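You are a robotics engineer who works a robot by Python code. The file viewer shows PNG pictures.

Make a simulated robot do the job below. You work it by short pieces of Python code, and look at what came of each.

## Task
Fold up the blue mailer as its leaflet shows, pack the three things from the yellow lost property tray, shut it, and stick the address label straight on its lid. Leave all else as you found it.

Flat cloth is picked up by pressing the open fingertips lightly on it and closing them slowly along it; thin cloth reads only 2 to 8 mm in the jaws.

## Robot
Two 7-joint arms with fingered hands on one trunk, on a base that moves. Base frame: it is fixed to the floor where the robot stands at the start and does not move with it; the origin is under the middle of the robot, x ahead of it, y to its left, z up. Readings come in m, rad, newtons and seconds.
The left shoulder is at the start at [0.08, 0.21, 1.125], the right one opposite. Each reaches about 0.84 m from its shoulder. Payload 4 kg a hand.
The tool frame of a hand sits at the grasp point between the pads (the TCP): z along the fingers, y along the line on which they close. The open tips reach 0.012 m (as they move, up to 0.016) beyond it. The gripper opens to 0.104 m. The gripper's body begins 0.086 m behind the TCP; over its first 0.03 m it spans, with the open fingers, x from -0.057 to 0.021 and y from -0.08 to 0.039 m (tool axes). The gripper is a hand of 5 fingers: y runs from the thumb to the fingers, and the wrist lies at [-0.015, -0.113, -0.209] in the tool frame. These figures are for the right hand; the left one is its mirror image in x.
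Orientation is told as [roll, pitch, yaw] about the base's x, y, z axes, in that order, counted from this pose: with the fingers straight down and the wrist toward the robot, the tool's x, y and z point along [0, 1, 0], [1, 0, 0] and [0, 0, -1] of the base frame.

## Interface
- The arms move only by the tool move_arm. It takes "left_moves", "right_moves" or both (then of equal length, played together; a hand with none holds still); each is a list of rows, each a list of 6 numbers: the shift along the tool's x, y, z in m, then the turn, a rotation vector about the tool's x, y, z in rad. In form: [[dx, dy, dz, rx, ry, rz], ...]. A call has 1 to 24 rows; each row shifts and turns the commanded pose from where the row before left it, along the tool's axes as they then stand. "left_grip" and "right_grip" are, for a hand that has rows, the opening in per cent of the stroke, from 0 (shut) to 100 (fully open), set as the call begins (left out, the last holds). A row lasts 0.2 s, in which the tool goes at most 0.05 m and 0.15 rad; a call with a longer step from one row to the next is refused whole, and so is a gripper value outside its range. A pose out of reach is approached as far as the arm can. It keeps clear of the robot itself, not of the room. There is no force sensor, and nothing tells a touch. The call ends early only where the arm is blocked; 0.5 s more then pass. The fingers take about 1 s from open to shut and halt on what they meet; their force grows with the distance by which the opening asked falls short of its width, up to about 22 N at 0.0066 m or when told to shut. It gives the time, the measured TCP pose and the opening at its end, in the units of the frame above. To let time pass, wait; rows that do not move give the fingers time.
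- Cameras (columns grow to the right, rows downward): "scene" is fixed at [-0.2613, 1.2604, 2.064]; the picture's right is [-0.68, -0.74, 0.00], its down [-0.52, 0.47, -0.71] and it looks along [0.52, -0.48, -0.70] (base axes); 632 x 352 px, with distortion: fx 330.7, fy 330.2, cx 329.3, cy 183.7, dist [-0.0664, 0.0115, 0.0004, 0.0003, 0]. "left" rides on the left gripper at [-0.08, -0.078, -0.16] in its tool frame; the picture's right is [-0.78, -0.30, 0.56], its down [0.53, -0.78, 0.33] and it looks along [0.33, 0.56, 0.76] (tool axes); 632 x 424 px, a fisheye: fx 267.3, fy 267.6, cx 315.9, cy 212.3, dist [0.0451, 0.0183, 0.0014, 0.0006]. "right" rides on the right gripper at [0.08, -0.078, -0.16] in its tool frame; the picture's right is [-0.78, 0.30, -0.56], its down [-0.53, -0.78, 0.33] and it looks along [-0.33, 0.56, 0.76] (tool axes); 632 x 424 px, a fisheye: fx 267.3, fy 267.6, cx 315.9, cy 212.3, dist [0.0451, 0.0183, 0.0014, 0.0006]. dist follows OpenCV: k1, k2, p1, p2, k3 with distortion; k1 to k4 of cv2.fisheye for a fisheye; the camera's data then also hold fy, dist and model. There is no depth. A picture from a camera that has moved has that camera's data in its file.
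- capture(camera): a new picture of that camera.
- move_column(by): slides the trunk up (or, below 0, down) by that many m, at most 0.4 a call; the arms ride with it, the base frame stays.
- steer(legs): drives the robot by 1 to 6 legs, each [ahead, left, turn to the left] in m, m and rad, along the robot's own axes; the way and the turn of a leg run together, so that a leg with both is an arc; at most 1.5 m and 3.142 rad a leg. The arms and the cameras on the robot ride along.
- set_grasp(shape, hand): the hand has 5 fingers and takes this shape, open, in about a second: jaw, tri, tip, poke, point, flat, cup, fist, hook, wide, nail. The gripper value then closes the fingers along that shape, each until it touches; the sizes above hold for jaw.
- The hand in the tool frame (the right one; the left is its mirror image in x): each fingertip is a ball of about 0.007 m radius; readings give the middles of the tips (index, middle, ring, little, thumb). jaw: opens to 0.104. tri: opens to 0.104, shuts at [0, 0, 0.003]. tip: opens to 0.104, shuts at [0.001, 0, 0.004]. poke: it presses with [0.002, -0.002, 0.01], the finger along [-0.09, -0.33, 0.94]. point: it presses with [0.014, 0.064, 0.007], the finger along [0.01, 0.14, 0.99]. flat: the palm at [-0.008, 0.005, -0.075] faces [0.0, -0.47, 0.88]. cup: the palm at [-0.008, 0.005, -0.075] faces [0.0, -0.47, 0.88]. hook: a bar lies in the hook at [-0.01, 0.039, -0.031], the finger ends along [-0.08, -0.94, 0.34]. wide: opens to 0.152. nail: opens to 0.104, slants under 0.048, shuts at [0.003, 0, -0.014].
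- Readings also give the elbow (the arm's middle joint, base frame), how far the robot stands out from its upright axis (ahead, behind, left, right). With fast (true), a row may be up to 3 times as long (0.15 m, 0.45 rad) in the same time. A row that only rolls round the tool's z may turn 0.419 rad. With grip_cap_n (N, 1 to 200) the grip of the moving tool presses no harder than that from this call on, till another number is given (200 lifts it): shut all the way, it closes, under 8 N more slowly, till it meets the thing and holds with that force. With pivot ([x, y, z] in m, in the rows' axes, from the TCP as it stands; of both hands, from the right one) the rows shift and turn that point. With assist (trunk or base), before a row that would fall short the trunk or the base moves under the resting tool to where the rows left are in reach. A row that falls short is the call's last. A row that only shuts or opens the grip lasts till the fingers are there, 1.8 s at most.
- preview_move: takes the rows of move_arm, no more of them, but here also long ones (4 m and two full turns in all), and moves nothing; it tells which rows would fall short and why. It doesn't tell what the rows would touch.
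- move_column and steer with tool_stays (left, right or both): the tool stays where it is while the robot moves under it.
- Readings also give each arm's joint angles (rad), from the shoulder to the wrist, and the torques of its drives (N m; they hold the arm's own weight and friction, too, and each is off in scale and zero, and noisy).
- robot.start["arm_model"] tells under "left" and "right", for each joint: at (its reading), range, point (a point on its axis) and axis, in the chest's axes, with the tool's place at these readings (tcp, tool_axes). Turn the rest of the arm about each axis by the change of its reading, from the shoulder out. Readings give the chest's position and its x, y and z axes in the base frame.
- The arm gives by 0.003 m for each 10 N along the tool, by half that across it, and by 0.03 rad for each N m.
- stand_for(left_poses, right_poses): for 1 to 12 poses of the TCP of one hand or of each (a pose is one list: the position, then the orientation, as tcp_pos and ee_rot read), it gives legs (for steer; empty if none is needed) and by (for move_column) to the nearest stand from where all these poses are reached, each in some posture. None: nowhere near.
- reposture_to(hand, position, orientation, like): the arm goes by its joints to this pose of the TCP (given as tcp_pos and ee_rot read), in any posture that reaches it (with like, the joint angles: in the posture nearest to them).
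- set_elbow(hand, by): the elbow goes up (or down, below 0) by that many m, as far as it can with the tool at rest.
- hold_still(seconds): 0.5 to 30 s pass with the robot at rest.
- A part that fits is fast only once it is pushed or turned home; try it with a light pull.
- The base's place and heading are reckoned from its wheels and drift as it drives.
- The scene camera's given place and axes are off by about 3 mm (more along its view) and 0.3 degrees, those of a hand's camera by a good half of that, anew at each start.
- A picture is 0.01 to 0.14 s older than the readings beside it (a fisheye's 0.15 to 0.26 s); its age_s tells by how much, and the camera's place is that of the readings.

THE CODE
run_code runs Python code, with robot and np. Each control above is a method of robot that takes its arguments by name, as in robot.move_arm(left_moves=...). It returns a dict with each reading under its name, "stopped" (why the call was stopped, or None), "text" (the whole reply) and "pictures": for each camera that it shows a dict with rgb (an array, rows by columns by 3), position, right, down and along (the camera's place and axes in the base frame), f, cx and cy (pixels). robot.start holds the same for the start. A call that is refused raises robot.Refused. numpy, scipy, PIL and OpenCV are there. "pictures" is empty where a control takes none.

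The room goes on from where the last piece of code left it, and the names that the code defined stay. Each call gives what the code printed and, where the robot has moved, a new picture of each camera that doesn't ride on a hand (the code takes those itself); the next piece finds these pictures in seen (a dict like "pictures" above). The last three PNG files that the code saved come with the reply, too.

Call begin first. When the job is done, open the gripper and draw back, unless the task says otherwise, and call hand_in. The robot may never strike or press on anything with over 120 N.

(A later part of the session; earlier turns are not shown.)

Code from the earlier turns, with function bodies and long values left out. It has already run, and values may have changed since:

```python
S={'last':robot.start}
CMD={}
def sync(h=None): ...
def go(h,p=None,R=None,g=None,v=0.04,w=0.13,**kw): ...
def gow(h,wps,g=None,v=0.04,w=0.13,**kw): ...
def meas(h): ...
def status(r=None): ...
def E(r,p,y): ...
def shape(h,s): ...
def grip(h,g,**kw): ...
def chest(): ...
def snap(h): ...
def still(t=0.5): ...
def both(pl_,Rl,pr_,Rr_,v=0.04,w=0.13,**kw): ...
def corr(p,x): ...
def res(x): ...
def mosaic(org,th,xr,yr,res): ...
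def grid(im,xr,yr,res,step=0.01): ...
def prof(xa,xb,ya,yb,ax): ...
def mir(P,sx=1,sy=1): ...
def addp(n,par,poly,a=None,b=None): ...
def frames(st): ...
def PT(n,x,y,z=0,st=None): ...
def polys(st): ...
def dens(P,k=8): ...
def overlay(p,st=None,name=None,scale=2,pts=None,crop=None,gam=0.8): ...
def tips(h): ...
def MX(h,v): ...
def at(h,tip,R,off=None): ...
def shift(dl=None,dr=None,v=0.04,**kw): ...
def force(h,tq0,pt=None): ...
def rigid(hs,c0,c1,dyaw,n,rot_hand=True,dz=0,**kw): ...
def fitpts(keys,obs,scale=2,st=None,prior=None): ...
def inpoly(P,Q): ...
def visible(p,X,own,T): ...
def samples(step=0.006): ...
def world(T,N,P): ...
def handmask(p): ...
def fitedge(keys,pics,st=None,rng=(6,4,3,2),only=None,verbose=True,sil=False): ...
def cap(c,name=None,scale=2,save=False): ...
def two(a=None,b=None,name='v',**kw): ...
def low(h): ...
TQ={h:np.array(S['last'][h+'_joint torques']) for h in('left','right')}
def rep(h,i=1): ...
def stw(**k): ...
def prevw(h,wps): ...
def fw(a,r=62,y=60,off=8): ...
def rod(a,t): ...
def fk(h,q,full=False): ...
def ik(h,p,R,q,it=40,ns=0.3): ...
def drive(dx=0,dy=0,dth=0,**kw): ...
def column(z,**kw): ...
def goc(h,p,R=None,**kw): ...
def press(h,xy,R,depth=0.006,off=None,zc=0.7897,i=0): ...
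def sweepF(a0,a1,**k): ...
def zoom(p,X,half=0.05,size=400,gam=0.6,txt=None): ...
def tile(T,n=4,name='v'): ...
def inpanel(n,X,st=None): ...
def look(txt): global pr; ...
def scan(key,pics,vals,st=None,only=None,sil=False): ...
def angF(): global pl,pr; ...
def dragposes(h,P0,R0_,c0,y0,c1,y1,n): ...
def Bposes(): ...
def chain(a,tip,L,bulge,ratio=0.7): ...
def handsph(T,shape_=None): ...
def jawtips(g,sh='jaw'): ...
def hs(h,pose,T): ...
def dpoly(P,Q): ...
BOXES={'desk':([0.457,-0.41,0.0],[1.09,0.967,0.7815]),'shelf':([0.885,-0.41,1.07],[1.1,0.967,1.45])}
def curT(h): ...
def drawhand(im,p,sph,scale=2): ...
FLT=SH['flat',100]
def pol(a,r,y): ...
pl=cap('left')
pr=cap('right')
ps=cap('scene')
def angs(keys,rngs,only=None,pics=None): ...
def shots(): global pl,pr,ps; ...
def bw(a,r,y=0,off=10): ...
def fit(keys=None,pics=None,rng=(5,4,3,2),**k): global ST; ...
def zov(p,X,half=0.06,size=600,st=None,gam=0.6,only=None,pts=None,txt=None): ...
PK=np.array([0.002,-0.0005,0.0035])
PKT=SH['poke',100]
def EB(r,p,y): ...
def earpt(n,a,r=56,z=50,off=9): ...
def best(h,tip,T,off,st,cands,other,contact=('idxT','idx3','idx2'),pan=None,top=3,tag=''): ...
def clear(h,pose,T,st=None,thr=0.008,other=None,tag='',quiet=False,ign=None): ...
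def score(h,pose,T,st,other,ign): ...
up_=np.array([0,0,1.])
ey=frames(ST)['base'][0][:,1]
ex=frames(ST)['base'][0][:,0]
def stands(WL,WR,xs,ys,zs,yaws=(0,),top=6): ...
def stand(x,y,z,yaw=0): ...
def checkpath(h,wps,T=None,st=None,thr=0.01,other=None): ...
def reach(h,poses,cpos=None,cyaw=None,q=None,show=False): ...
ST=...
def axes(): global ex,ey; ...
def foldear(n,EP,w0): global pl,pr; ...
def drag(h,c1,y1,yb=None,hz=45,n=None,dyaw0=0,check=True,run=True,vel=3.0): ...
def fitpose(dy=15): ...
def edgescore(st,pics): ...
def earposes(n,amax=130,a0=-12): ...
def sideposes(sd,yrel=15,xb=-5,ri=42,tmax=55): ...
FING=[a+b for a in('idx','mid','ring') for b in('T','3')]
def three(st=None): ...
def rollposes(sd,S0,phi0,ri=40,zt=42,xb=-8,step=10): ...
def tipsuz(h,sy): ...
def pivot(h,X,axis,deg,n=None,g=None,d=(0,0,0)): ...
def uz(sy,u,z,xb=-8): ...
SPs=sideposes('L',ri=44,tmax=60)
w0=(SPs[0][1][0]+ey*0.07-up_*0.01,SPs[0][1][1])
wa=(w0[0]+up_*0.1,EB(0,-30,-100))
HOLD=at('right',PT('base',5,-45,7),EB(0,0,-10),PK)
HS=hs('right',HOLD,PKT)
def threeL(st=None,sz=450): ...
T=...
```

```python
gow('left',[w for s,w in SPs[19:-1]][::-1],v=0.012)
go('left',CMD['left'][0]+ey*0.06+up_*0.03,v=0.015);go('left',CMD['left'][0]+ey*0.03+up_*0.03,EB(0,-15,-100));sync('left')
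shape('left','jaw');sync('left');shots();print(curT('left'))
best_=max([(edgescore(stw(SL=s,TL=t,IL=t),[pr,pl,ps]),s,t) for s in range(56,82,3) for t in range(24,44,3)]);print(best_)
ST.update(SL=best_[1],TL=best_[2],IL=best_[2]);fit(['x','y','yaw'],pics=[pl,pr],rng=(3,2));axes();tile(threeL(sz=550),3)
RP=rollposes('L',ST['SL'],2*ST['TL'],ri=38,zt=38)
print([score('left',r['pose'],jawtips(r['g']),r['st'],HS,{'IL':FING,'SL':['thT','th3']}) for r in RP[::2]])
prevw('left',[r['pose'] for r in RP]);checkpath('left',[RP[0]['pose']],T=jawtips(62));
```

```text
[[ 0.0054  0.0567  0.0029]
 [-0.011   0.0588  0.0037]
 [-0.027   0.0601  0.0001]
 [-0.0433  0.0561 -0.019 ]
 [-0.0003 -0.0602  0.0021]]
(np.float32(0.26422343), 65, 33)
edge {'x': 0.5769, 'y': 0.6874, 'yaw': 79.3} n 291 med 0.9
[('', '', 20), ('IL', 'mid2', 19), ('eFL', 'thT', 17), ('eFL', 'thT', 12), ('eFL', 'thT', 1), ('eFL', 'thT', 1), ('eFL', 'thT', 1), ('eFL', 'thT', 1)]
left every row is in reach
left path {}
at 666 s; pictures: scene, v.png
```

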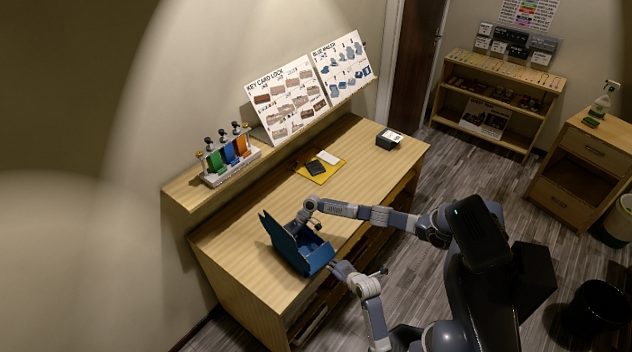

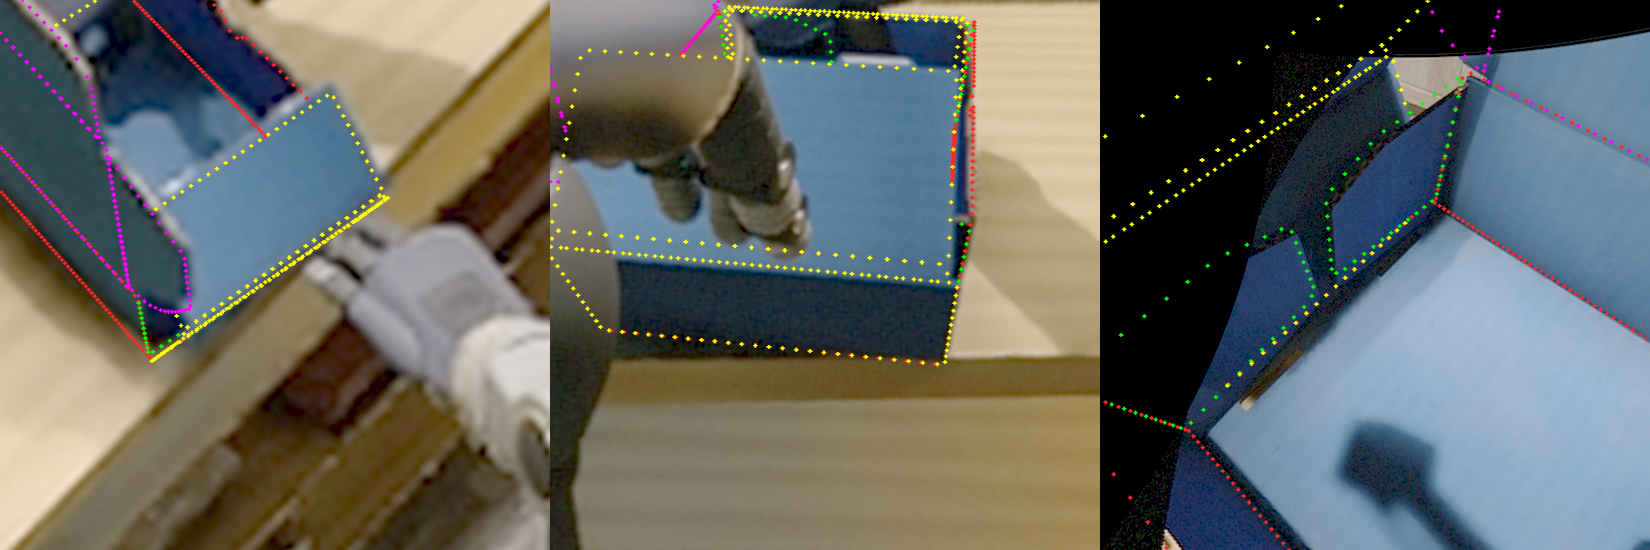

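```python
ST.update(x=0.579,y=0.688,yaw=79.0);axes();RP=rollposes('L',65,66,ri=38,zt=38)
goc('left',*RP[0]['pose'],g=RP[0]['g']);goc('left',*RP[1]['pose'],v=0.015)
gow('left',[r['pose'] for r in RP[2:7]],v=0.008,w=0.05);print(tipsuz('left',1))
for r in RP[7:]:
    go('left',*r['pose'],g=r['g'],v=0.005,w=0.06);print(r['phi'],round(r['g']),S['last']['left_finger_gap'],tipsuz('left',1),np.round((meas('left')[0]-CMD['left'][0])*1000,1))
grip('left',0);shots();T=[zov(pr,PT('base',-30,100,20),0.06,500,False,gam=0.35)]
for i in range(2):
    pivot('left',tips('left')[4],ex,-10);print(S['last']['left_finger_gap'],tipsuz('left',1),np.round((meas('left')[0]-CMD['left'][0])*1000,1));shots()
    T.append(zov(pr,PT('base',-30,100,20),0.06,500,False,gam=0.35))
tile(T,3);status()
```

```text
[[42, 87], [43, 87], [40, 91], [33, 101], [-21, 39]]
100 51 0.0522 [[43, 80], [45, 82], [40, 81], [35, 92], [-9, 41]] [-0.9  0.   1.3]
110 47 0.0448 [[42, 71], [44, 72], [37, 71], [33, 84], [-7, 41]] [-1.1 -0.1  1.1]
120 42 0.0423 [[43, 65], [44, 66], [38, 66], [33, 78], [-7, 40]] [-0.4  1.6  1. ]
130 37 0.0385 [[42, 59], [43, 59], [38, 62], [33, 72], [-5, 41]] [0.6 1.1 1.3]
140 32 0.0348 [[39, 53], [40, 53], [37, 57], [33, 69], [-6, 42]] [-0.3 -0.3  1.9]
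150 27 0.0319 [[35, 47], [36, 48], [33, 51], [31, 63], [-7, 41]] [-0.8  0.6  1.6]
160 21 0.0304 [[35, 44], [35, 44], [32, 48], [30, 60], [-5, 42]] [1.5 0.6 2.6]
170 15 0.024 [[26, 40], [27, 41], [29, 44], [25, 56], [-4, 43]] [ 0.8 -0.3  2.8]
180 9 0.0219 [[25, 39], [25, 40], [25, 42], [24, 54], [-5, 44]] [2.6 0.2 4.6]
0.0201 [[23, 40], [24, 40], [22, 44], [20, 56], [-6, 42]] [-0.1  1.2  1.9]
0.0191 [[23, 43], [24, 43], [22, 47], [18, 58], [-5, 40]] [0.1 0.1 0.3]
  L [0.4637 0.7023 0.827 ] rpy [  0.1 -12.1 -11.1] err [0.2 0.  0.5] 0.7 jaw 0.0191 q [-0.2   0.78 -0.84  1.33  0.19 -1.09  0.5 ]
  R [0.629  0.686  0.7913] rpy [-0.  -0.6 68.8] err [1.5 0.8 8.1] 0.6 poke 0.0 q [ 0.48  1.13 -0.89  0.62  1.29 -1.13 -0.94]
at 686 s; pictures: scene, v.png
```

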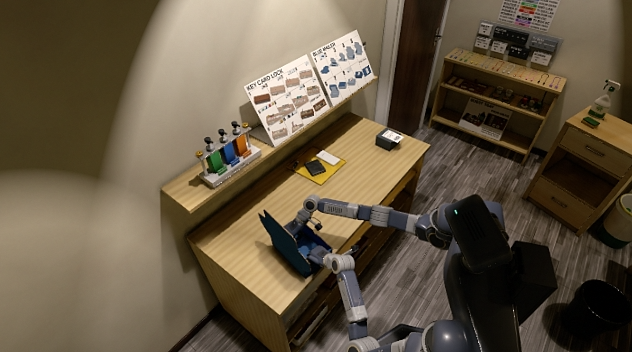

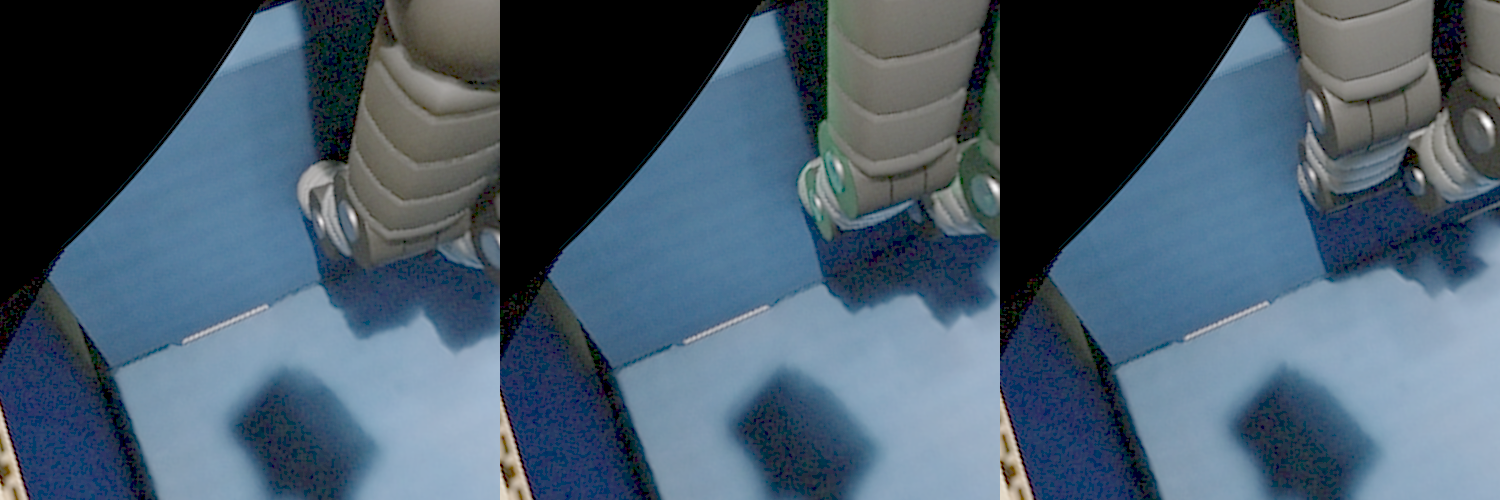

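```python
grip('left',30);grip('left',58);sync('left')
R_=EB(0,8,-90);go('left',uz(1,4,45),R_,v=0.01);goc('left',uz(1,4,21),R_,v=0.01);print(tipsuz('left',1))
grip('left',0);print(S['last']['left_finger_gap'],tipsuz('left',1));shots();T=[zov(pr,PT('base',-30,100,20),0.06,450,False,gam=0.35)]
for i in range(3):
    t=tipsuz('left',1)
    if t[0][0]-t[4][0]<=20: break
    pivot('left',tips('left')[4],ex,-9,d=(0,0,-0.001));print(S['last']['left_finger_gap'],tipsuz('left',1),np.round((meas('left')[0]-CMD['left'][0])*1000,1));shots()
    T.append(zov(pr,PT('base',-30,100,20),0.06,450,False,gam=0.35))
tile(T,4)
```

```text
[[41, 12], [42, 11], [42, 16], [45, 26], [-34, 22]]
0.0308 [[35, 12], [35, 11], [34, 16], [36, 27], [-5, 19]]
0.0244 [[30, 15], [31, 16], [30, 19], [31, 31], [1, 17]] [-1.6  0.3 -3. ]
0.0177 [[24, 16], [26, 17], [25, 20], [23, 33], [3, 16]] [-3.   0.1 -4.3]
0.0172 [[26, 22], [26, 23], [24, 26], [25, 38], [2, 15]] [-0.1 -0.7 -2. ]
at 699 s; pictures: scene, v.png
```

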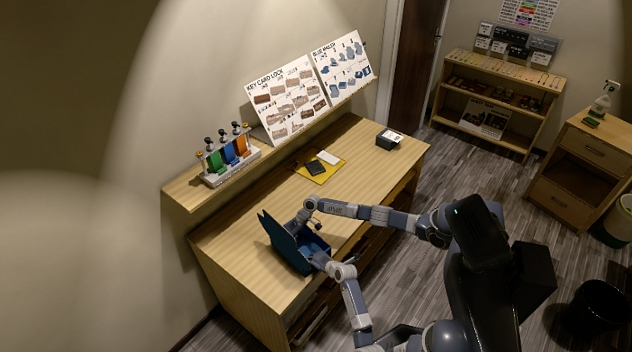

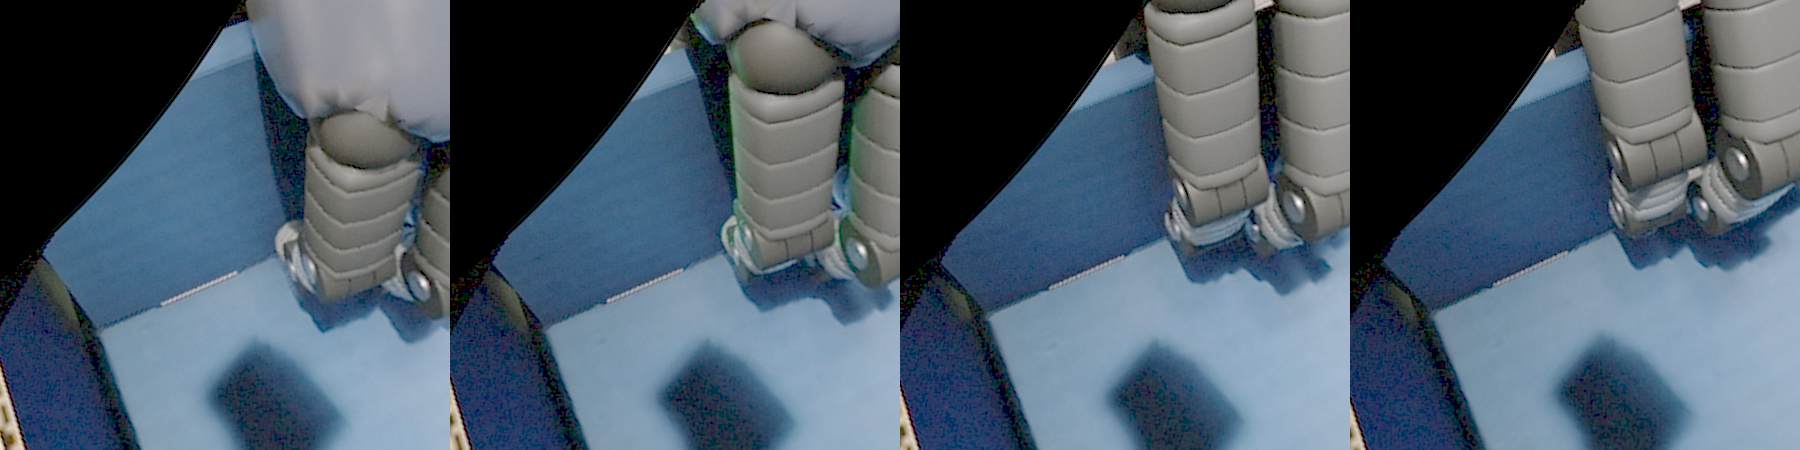

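```python
grip('left',40);sync('left');c=PT('base',0,-8);ST.update(x=c[0],y=c[1])
R_=EB(0,10,-90);goc('left',uz(1,3,21),R_,v=0.01);print(tipsuz('left',1))
grip('left',0);print(S['last']['left_finger_gap'],tipsuz('left',1));shots();T=[zov(pr,PT('base',-30,100,20),0.06,450,False,gam=0.35)]
for i in range(3):
    t=tipsuz('left',1)
    if t[0][0]-t[4][0]<=19: break
    pivot('left',tips('left')[4],ex,-8,d=(0,0,0));print(S['last']['left_finger_gap'],tipsuz('left',1),np.round((meas('left')[0]-CMD['left'][0])*1000,1));shots()
    T.append(zov(pr,PT('base',-30,100,20),0.06,450,False,gam=0.35))
tile(T,4)
```

```text
[[31, 11], [32, 10], [33, 14], [38, 25], [-24, 21]]
0.0109 [[14, 14], [14, 14], [14, 17], [15, 30], [-4, 18]]
at 706 s; pictures: scene, v.png
```

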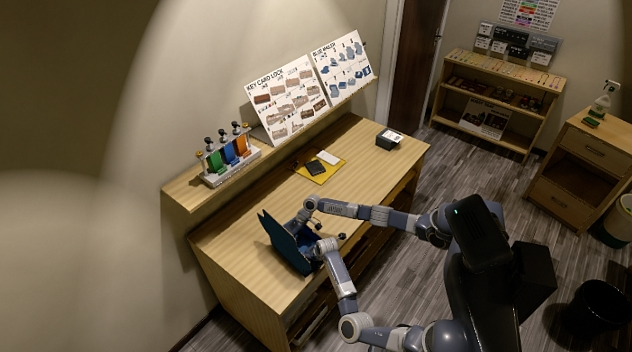

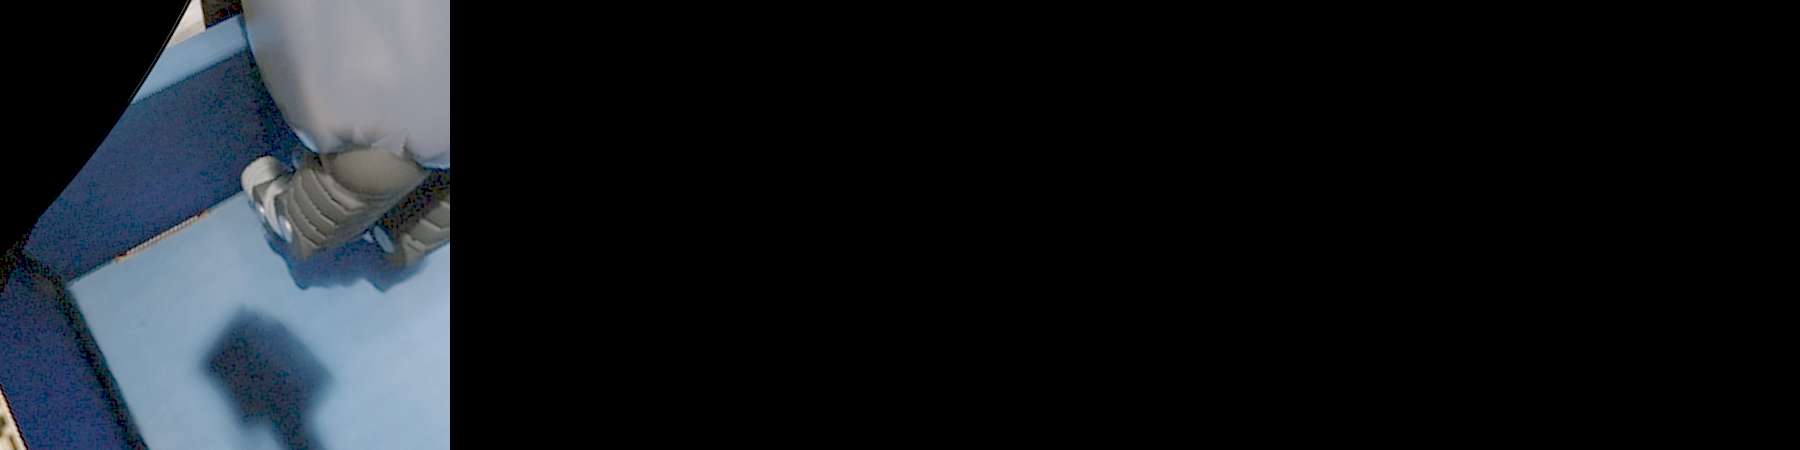

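```python
status()
print(ST)
```

```text
L [0.47   0.7031 0.8033] rpy [ -0.2  10.1 -11.1] err [-0.5  2.1 -1.2] 0.2 jaw 0.0096 q [-0.37  1.04 -0.76  0.88  0.49 -1.29  0.36]
  R [0.6298 0.6845 0.7907] rpy [ 0.1 -0.3 68.7] err [ 2.3 -0.7  7.5] 0.3 poke 0.0 q [ 0.48  1.13 -0.89  0.61  1.29 -1.13 -0.95]
{'F': 86, 'B': 86.71381717324739, 'lid': 1, 'tuck': 0, 'eBL': 87.32677253639501, 'eFL': 88, 'SL': 65, 'TL': 33, 'IL': 33, 'wL': 0, 'eBR': 91, 'eFR': 90, 'SR': 90, 'TR': 90, 'IR': 90, 'wR': 0, 'x': np.float64(0.5868530174675812), 'y': np.float64(0.6864735280369876), 'z': 0.7835, 'yaw': 79.0, 'roll': 0.0, 'pitch': 0.0}
at 706 s; pictures: none, as the robot has not moved
```

```python
ST.update(SL=90,TL=90,IL=90)
grip('left',35)
print(tips('left'),tips('right'))
shift(dl=[0,0,0.02],dr=[0,0,0.02],v=0.02)
status()
shift(dl=[0,0,0.10],dr=[0,0,0.10],v=0.03)
status()
shots()
two()
```

```text
[[0.4937 0.6904 0.7968]
 [0.4976 0.7082 0.7964]
 [0.502  0.7241 0.8   ]
 [0.5082 0.7384 0.8126]
 [0.4462 0.7069 0.8059]] [[0.623  0.6782 0.7918]
 [0.6371 0.6767 0.8378]
 [0.6512 0.6688 0.8463]
 [0.6608 0.6624 0.8518]
 [0.6237 0.6832 0.8313]]
  L [0.4683 0.7013 0.8242] rpy [ -0.2  10.  -11.1] err [-2.2  0.4 -0.3] 0.2 jaw 0.035 q [-0.37  1.07 -0.75  0.91  0.49 -1.34  0.36]
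  R [0.6285 0.6832 0.8049] rpy [ 0.3 -0.1 68.7] err [ 1.  -2.   1.7] 0.3 poke 0.0 q [ 0.49  1.14 -0.88  0.65  1.28 -1.16 -0.91]
  L [0.4709 0.6992 0.9247] rpy [ -0.2  10.1 -11.1] err [ 0.4 -1.8  0.2] 0.2 jaw 0.035 q [-0.38  1.25 -0.71  0.94  0.56 -1.54  0.36]
  R [0.628  0.6831 0.9049] rpy [ 0.3 -0.1 68.7] err [ 0.5 -2.1  1.7] 0.3 poke 0.0 q [ 0.52  1.3  -0.88  0.75  1.31 -1.31 -0.76]
at 710 s; pictures: scene, v.png
```

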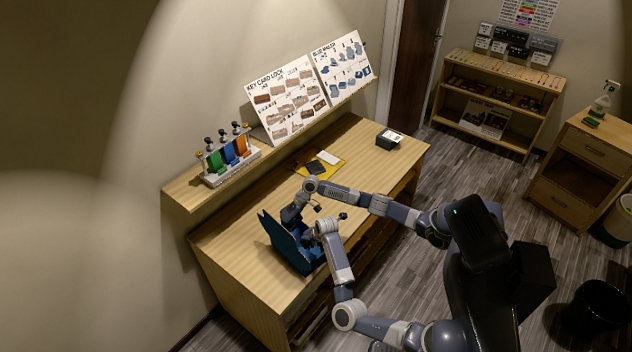

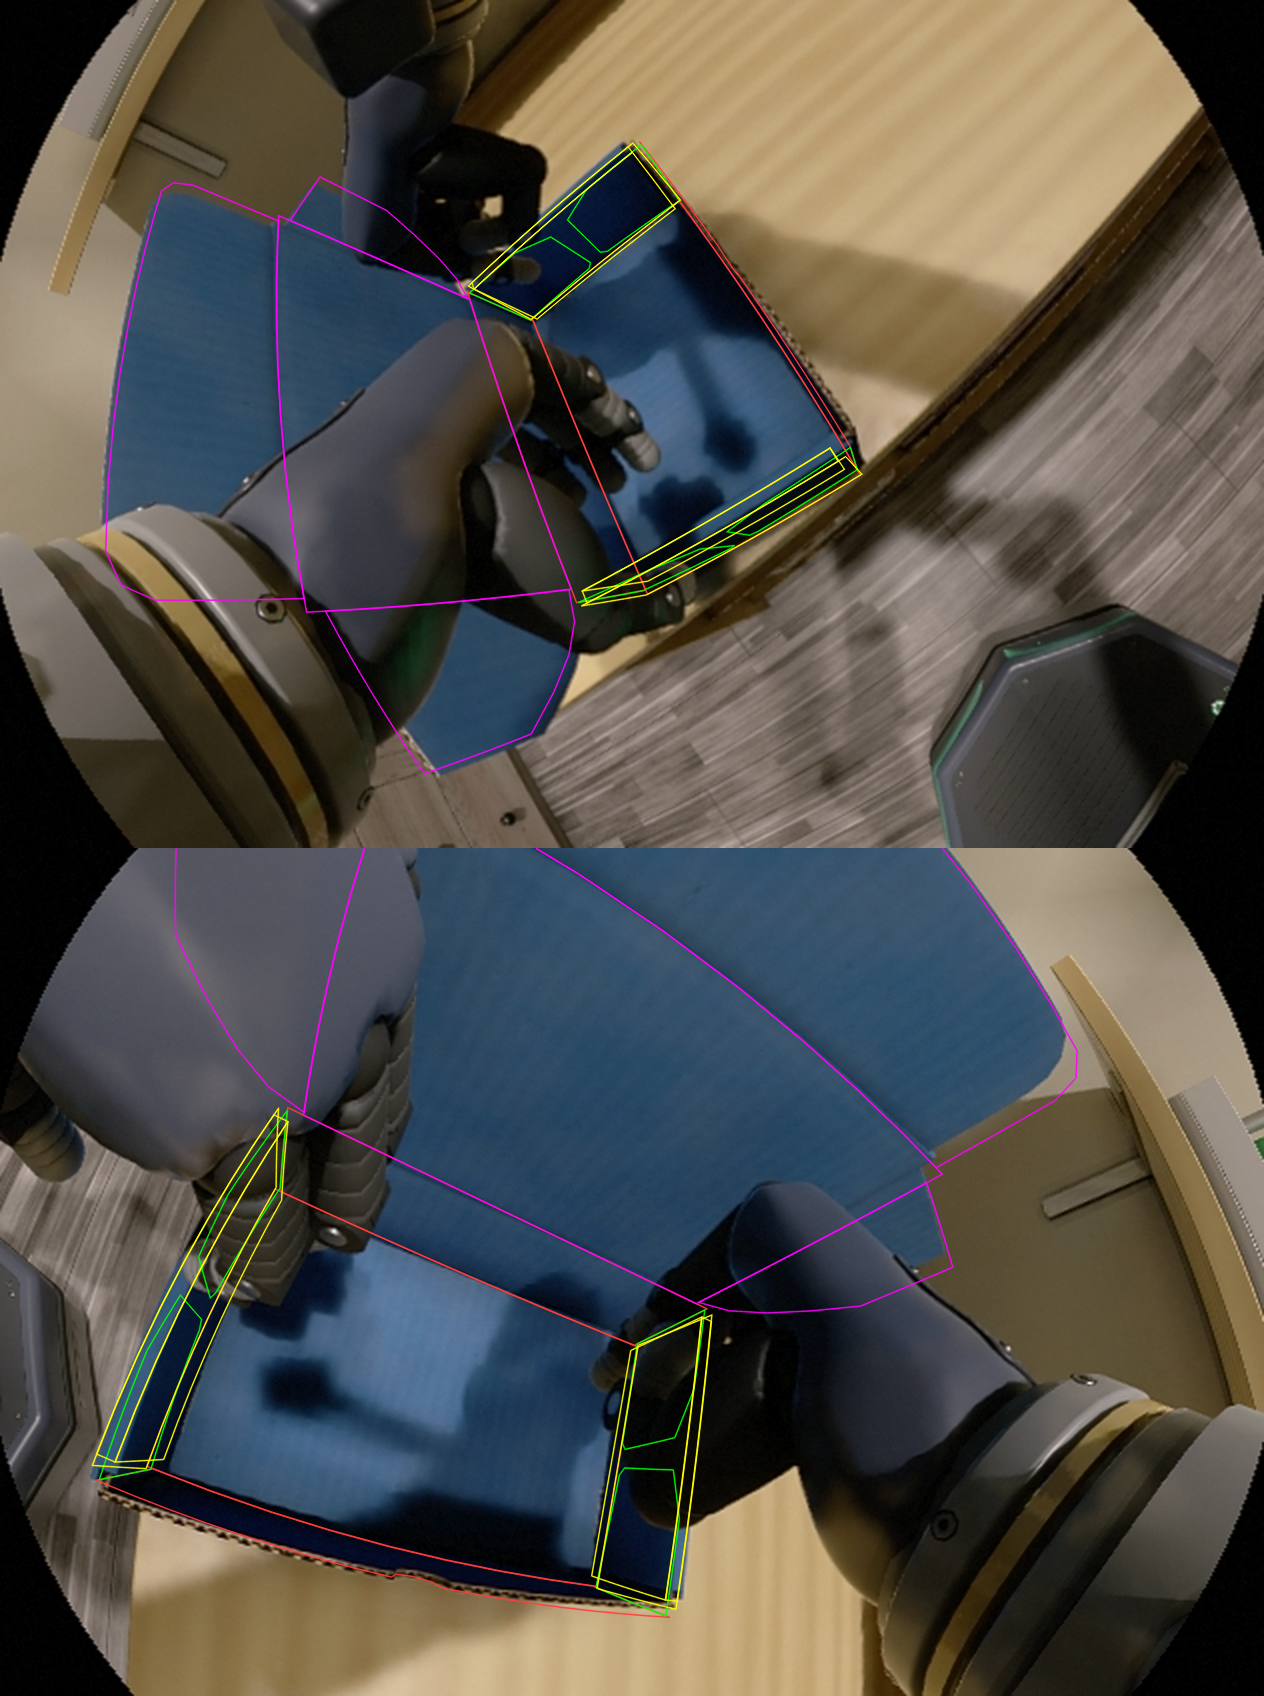

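```python
T=[zoom(pr,PT('base',0,113,20),0.07,600,0.45),zoom(pl,PT('base',0,-113,20),0.07,600,0.45),zov(pr,PT('base',0,113,20),0.07,600,gam=0.45),zov(pl,PT('base',0,-113,20),0.07,600,gam=0.45)]
tile(T,2)
```

```text
at 710 s; pictures: v.png
```

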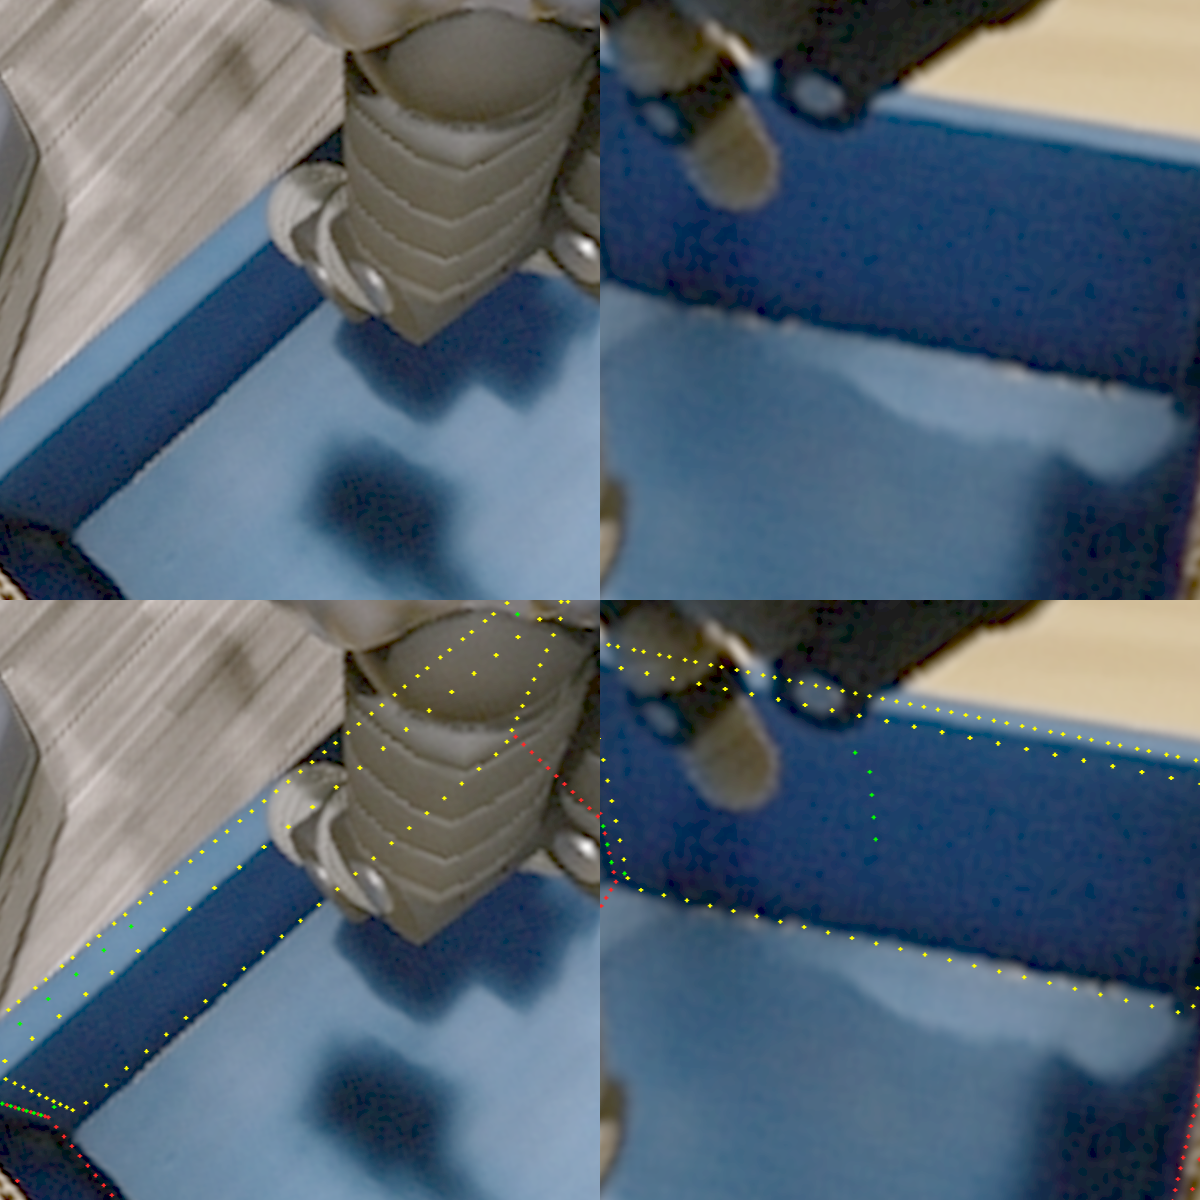

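```python
sync();fit(['x','y','yaw','B','lid']);axes()
w=[(np.array([0.40,0.68,0.97]),E(0,0,-10)),(np.array([0.33,0.72,1.0]),E(0,-10,-10)),(np.array([0.33,0.90,1.02]),E(0,-20,-10))]
checkpath('left',w);prevw('left',w)
D=drag('right',[0.58,0.54],7,run=False)
print(D[0][0],D[-1][0])
stands(None,D[::4]+D[-1:],[-0.09,-0.04,0.0],[0.55,0.65],[1.13,1.16,1.2],(0,23))
```

```text
edge {'x': 0.5864, 'y': 0.6861, 'yaw': 80.8, 'B': 87.6, 'lid': -0.5} n 369 med 0.3
left path {}
left every row is in reach
right every row is in reach
right path {}
[0.5986 0.6052 0.8285] [0.5057 0.5057 0.8285]
[0.66 0.   0.65 1.16 0.   9.   0.66]
[0.66 0.   0.65 1.13 0.   9.   0.66]
[ 0.62 -0.09  0.55  1.16 23.    9.    0.62]
[ 0.6  -0.09  0.55  1.13 23.    9.    0.6 ]
[0.59 0.   0.55 1.16 0.   9.   0.59]
[ 0.59 -0.09  0.65  1.13 23.    9.    0.59]
at 710 s; pictures: scene
```

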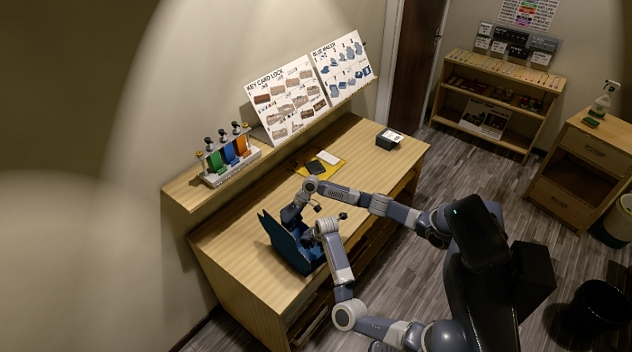

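```python
gow('left',w)
go('right',D[0][0]+up_*0.10,D[0][1])
shape('right','point');shape('right','jaw');grip('right',45)
print(curT('right'))
D=drag('right',[0.58,0.54],6,check=False)
status()
goc('right',[0.50,0.45,0.98],E(0,0,0))
shots();ST['yaw']=0;fitpose();two()
```

```text
[[ 0.0065  0.03    0.0035]
 [-0.0111  0.03    0.0044]
 [-0.0266  0.0309  0.0003]
 [-0.0417  0.0325 -0.012 ]
 [ 0.001  -0.0304  0.0031]]
  L [0.3301 0.9024 1.0177] rpy [ -0.1 -20.2 -10.3] err [ 0.1  2.4 -2.3] 0.3 jaw 0.035 q [ 0.38  0.8  -0.57  2.08  0.66 -1.64  0.14]
  R [0.5058 0.5023 0.909 ] rpy [ 0.  -0.2  6.2] err [0. 0. 0.] 0.0 jaw 0.0455 q [ 1.11  0.84 -0.91  1.85  0.56 -1.65  0.39]
edge {'x': 0.5844, 'y': 0.5243, 'yaw': -3.1, 'B': 87.4} n 852 med 0.47
at 733 s; pictures: scene, v.png
```

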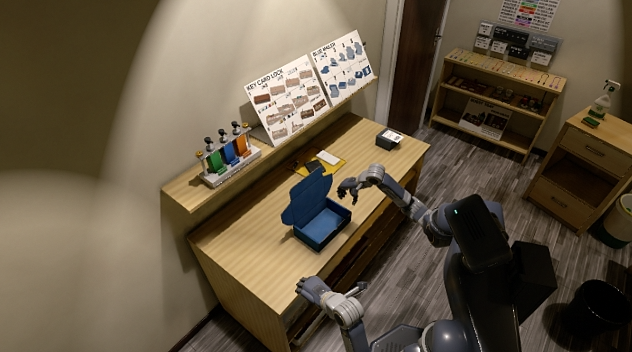

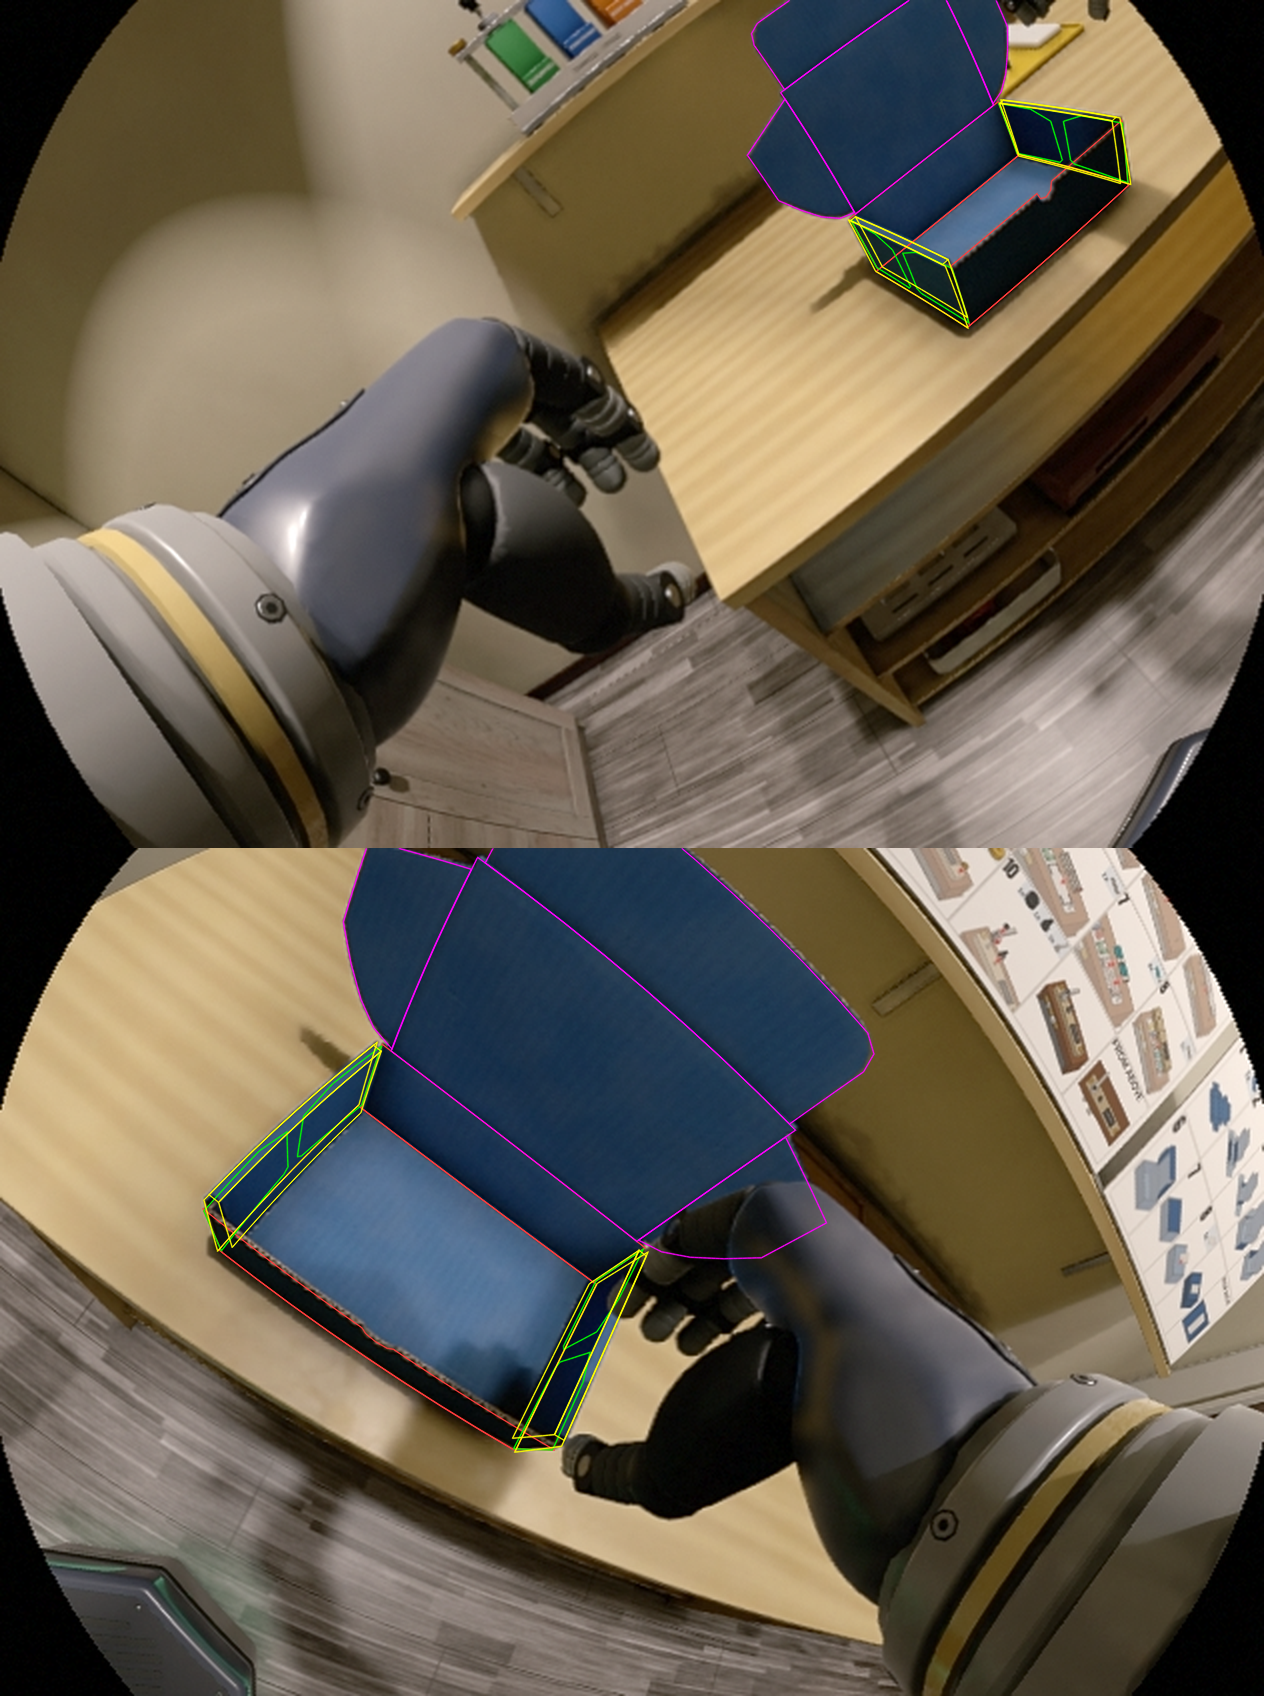

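```python
print(S['last']['text'][:2500])
print(BOXES)
WR=[(np.array([0.9,0.085,0.80]),E(0,0,90)),(np.array([0.9,0.2,0.8]),E(0,0,60)),(np.array([1.0,0.25,0.8]),E(0,-15,20)),(np.array([0.6,0.52,0.81]),E(0,0,0))]
for w_ in WR:
    print(w_[0]);stands(None,[w_],[0.05,0.1,0.14],[0.2,0.35,0.5],[1.0,1.08,1.16],(0,),top=4)
```

```text
t: 733.1
left_tcp_pos: [0.1762, 0.9444, 1.0178]
left_ee_rot: [-0.001, -0.352, -0.013]
left_finger_gap: 0.035
left_shape: jaw
left_fingertips: [[-0.0071, 0.0248, 0.0033], [0.0111, 0.0253, 0.0036], [0.0275, 0.0259, -0.0002], [0.0416, 0.0274, -0.0118], [-0.0001, -0.0258, 0.0031]]
left_joint angles: [0.384, 0.801, -0.569, 2.08, 0.66, -1.639, 0.138]
left_joint torques: [0.21, 7.54, 1.11, 1.04, -0.16, 1.3, 0.17]
left_elbow: [-0.1339, 1.0156, 0.9077]
right_tcp_pos: [0.4178, 0.5266, 0.9797]
right_ee_rot: [-0.001, 0.001, 0.164]
right_finger_gap: 0.0455
right_shape: jaw
right_fingertips: [[0.0059, 0.0306, 0.0033], [-0.0128, 0.0297, 0.0037], [-0.0266, 0.0307, 0.0011], [-0.0424, 0.0327, -0.012], [-0.0004, -0.0319, 0.0032]]
right_joint angles: [1.143, 1.028, -0.759, 1.841, 0.681, -1.833, 0.424]
right_joint torques: [0.41, 11.64, 2.38, 0.9, -0.33, 0.69, 0.07]
right_elbow: [0.1813, 0.3421, 0.9627]
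trunk travel left (down, up): [-0.505, 0.335]
robot x, y, heading: [-0.1994, 0.6213, 0.559]
stands out: [0.544, 0.27, 0.358, 0.512]
chest position: [-0.197, 0.6235, 1.1311]
chest axes: [[0.8457, 0.5337, -0.0023], [-0.5337, 0.8457, 0.0008], [0.0024, 0.0006, 1.0]]
{'desk': ([0.457, -0.41, 0.0], [1.09, 0.967, 0.7815]), 'shelf': ([0.885, -0.41, 1.07], [1.1, 0.967, 1.45])}
[0.9   0.085 0.8  ]
[-0.358  0.14   0.2    1.08   0.     9.    -0.358]
[-0.365  0.14   0.2    1.16   0.     9.    -0.365]
[-0.393  0.14   0.2    1.     0.     9.    -0.393]
[-0.449  0.1    0.2    1.08   0.     9.    -0.449]
[0.9 0.2 0.8]
[-0.066  0.14   0.2    1.16   0.     9.    -0.066]
[-0.125  0.14   0.2    1.08   0.     9.    -0.125]
[-0.127  0.1    0.2    1.08   0.     9.    -0.127]
[-0.162  0.14   0.35   1.     0.     9.    -0.162]
[1.   0.25 0.8 ]
[-0.075  0.14   0.35   1.     0.     9.    -0.075]
[-0.096  0.14   0.35   1.08   0.     9.    -0.096]
[-0.136  0.1    0.5    1.     0.     9.    -0.136]
[-0.154  0.14   0.5    1.     0.     9.    -0.154]
[0.6  0.52 0.81]
[0.67 0.05 0.35 1.16 0.   9.   0.67]
[0.63 0.05 0.5  1.16 0.   9.   0.63]
[0.57 0.1  0.35 1.16 0.   9.   0.57]
[0.55 0.05 0.35 1.08 0.   9.   0.55]
at 733 s; pictures: none, as the robot has not moved
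```

```python
drive(0,0,-np.degrees(np.arctan2(chest()[1][1,0],chest()[1][0,0])))
c=chest()[0];print(c)
both(c+[0.36,0.28,-0.11],E(0,-20,-10),c+[0.45,-0.22,-0.13],E(0,-10,0))
stand(0.10,0.33,1.13,0)
status();print(S['last']['stands out'])
goc('right',[0.76,0.06,0.93],E(0,-10,0),g=100)
shots();fit(['x','y','yaw'],[pl],rng=(10,6,4,3));two()
```

```text
[-0.0914  0.6485  1.1315]
chest [0.1067 0.3256 1.1281] 0.1
  L [0.4662 0.6066 1.021 ] rpy [  0.1 -20.   -9.6] err [0. 0. 0.] 0.0 jaw 0.035 q [ 1.28  0.72 -0.46  2.46  1.15 -1.87  0.12]
  R [0.5578 0.1103 1.0002] rpy [-0.1 -9.7  0.3] err [0. 0. 0.] 0.0 jaw 0.0455 q [ 0.91  1.03 -0.9   2.22  0.72 -1.84  0.65]
[0.511, 0.27, 0.462, 0.492]
edge {'x': 0.5853, 'y': 0.5212, 'yaw': -2.5} n 470 med 0.26
at 743 s; pictures: scene, v.png
```

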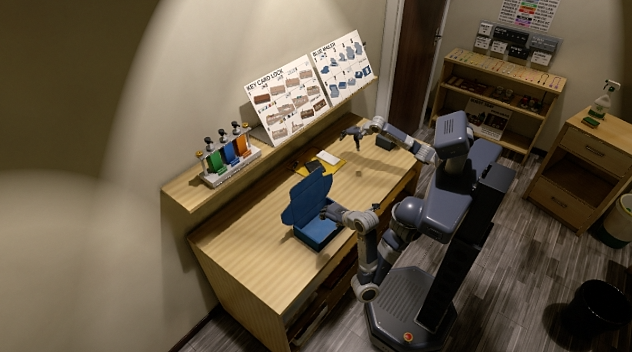

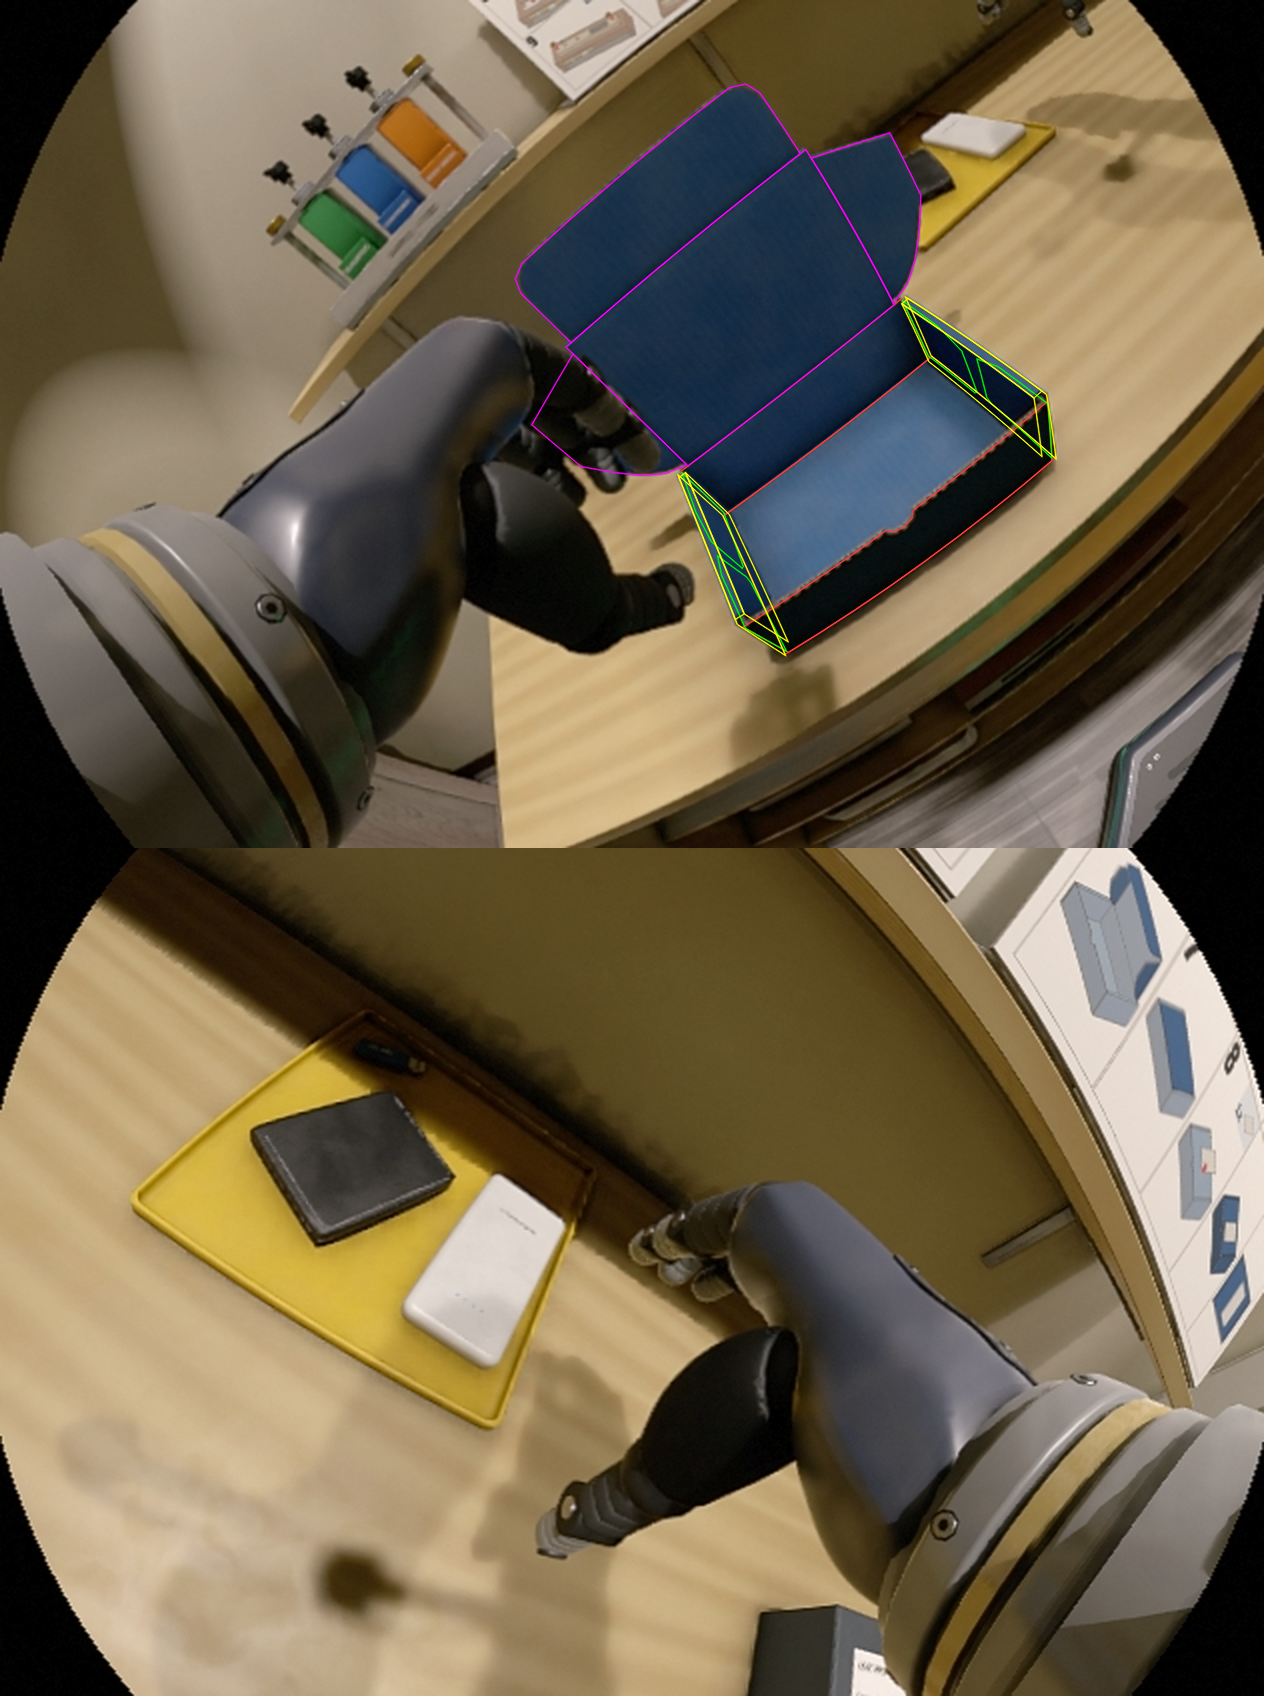

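```python
V1=pr
prevw('right',[(np.array([0.84,0.06,0.88]),E(0,-15,0)),(np.array([0.83,0.17,0.88]),E(0,-15,-10))])
goc('right',[0.84,0.03,0.88],E(0,-15,0));V2=cap('right')
goc('right',[0.83,0.17,0.88],E(0,-15,-10));V3=cap('right');status()
from PIL import Image
def gam(a,g=0.6): return (255*(np.asarray(a)/255.)**g).astype(np.uint8)
Image.fromarray(gam(np.vstack([V2['rgb'],V3['rgb']]),0.7)).resize((1264,1696),Image.LANCZOS).save('v.png')
```

```text
right every row is in reach
  L [0.4642 0.6068 1.0215] rpy [ -0.1 -20.   -9.6] err [-2.   0.2  0.5] 0.1 jaw 0.035 q [ 1.28  0.72 -0.46  2.46  1.15 -1.87  0.12]
  R [0.8298 0.1688 0.8804] rpy [  0.1 -14.8  -9.7] err [-0.2 -1.2  0.4] 0.4 jaw 0.1017 q [ 0.31  1.06 -0.95  1.1   0.22 -1.11  0.78]
at 746 s; pictures: scene, v.png
```

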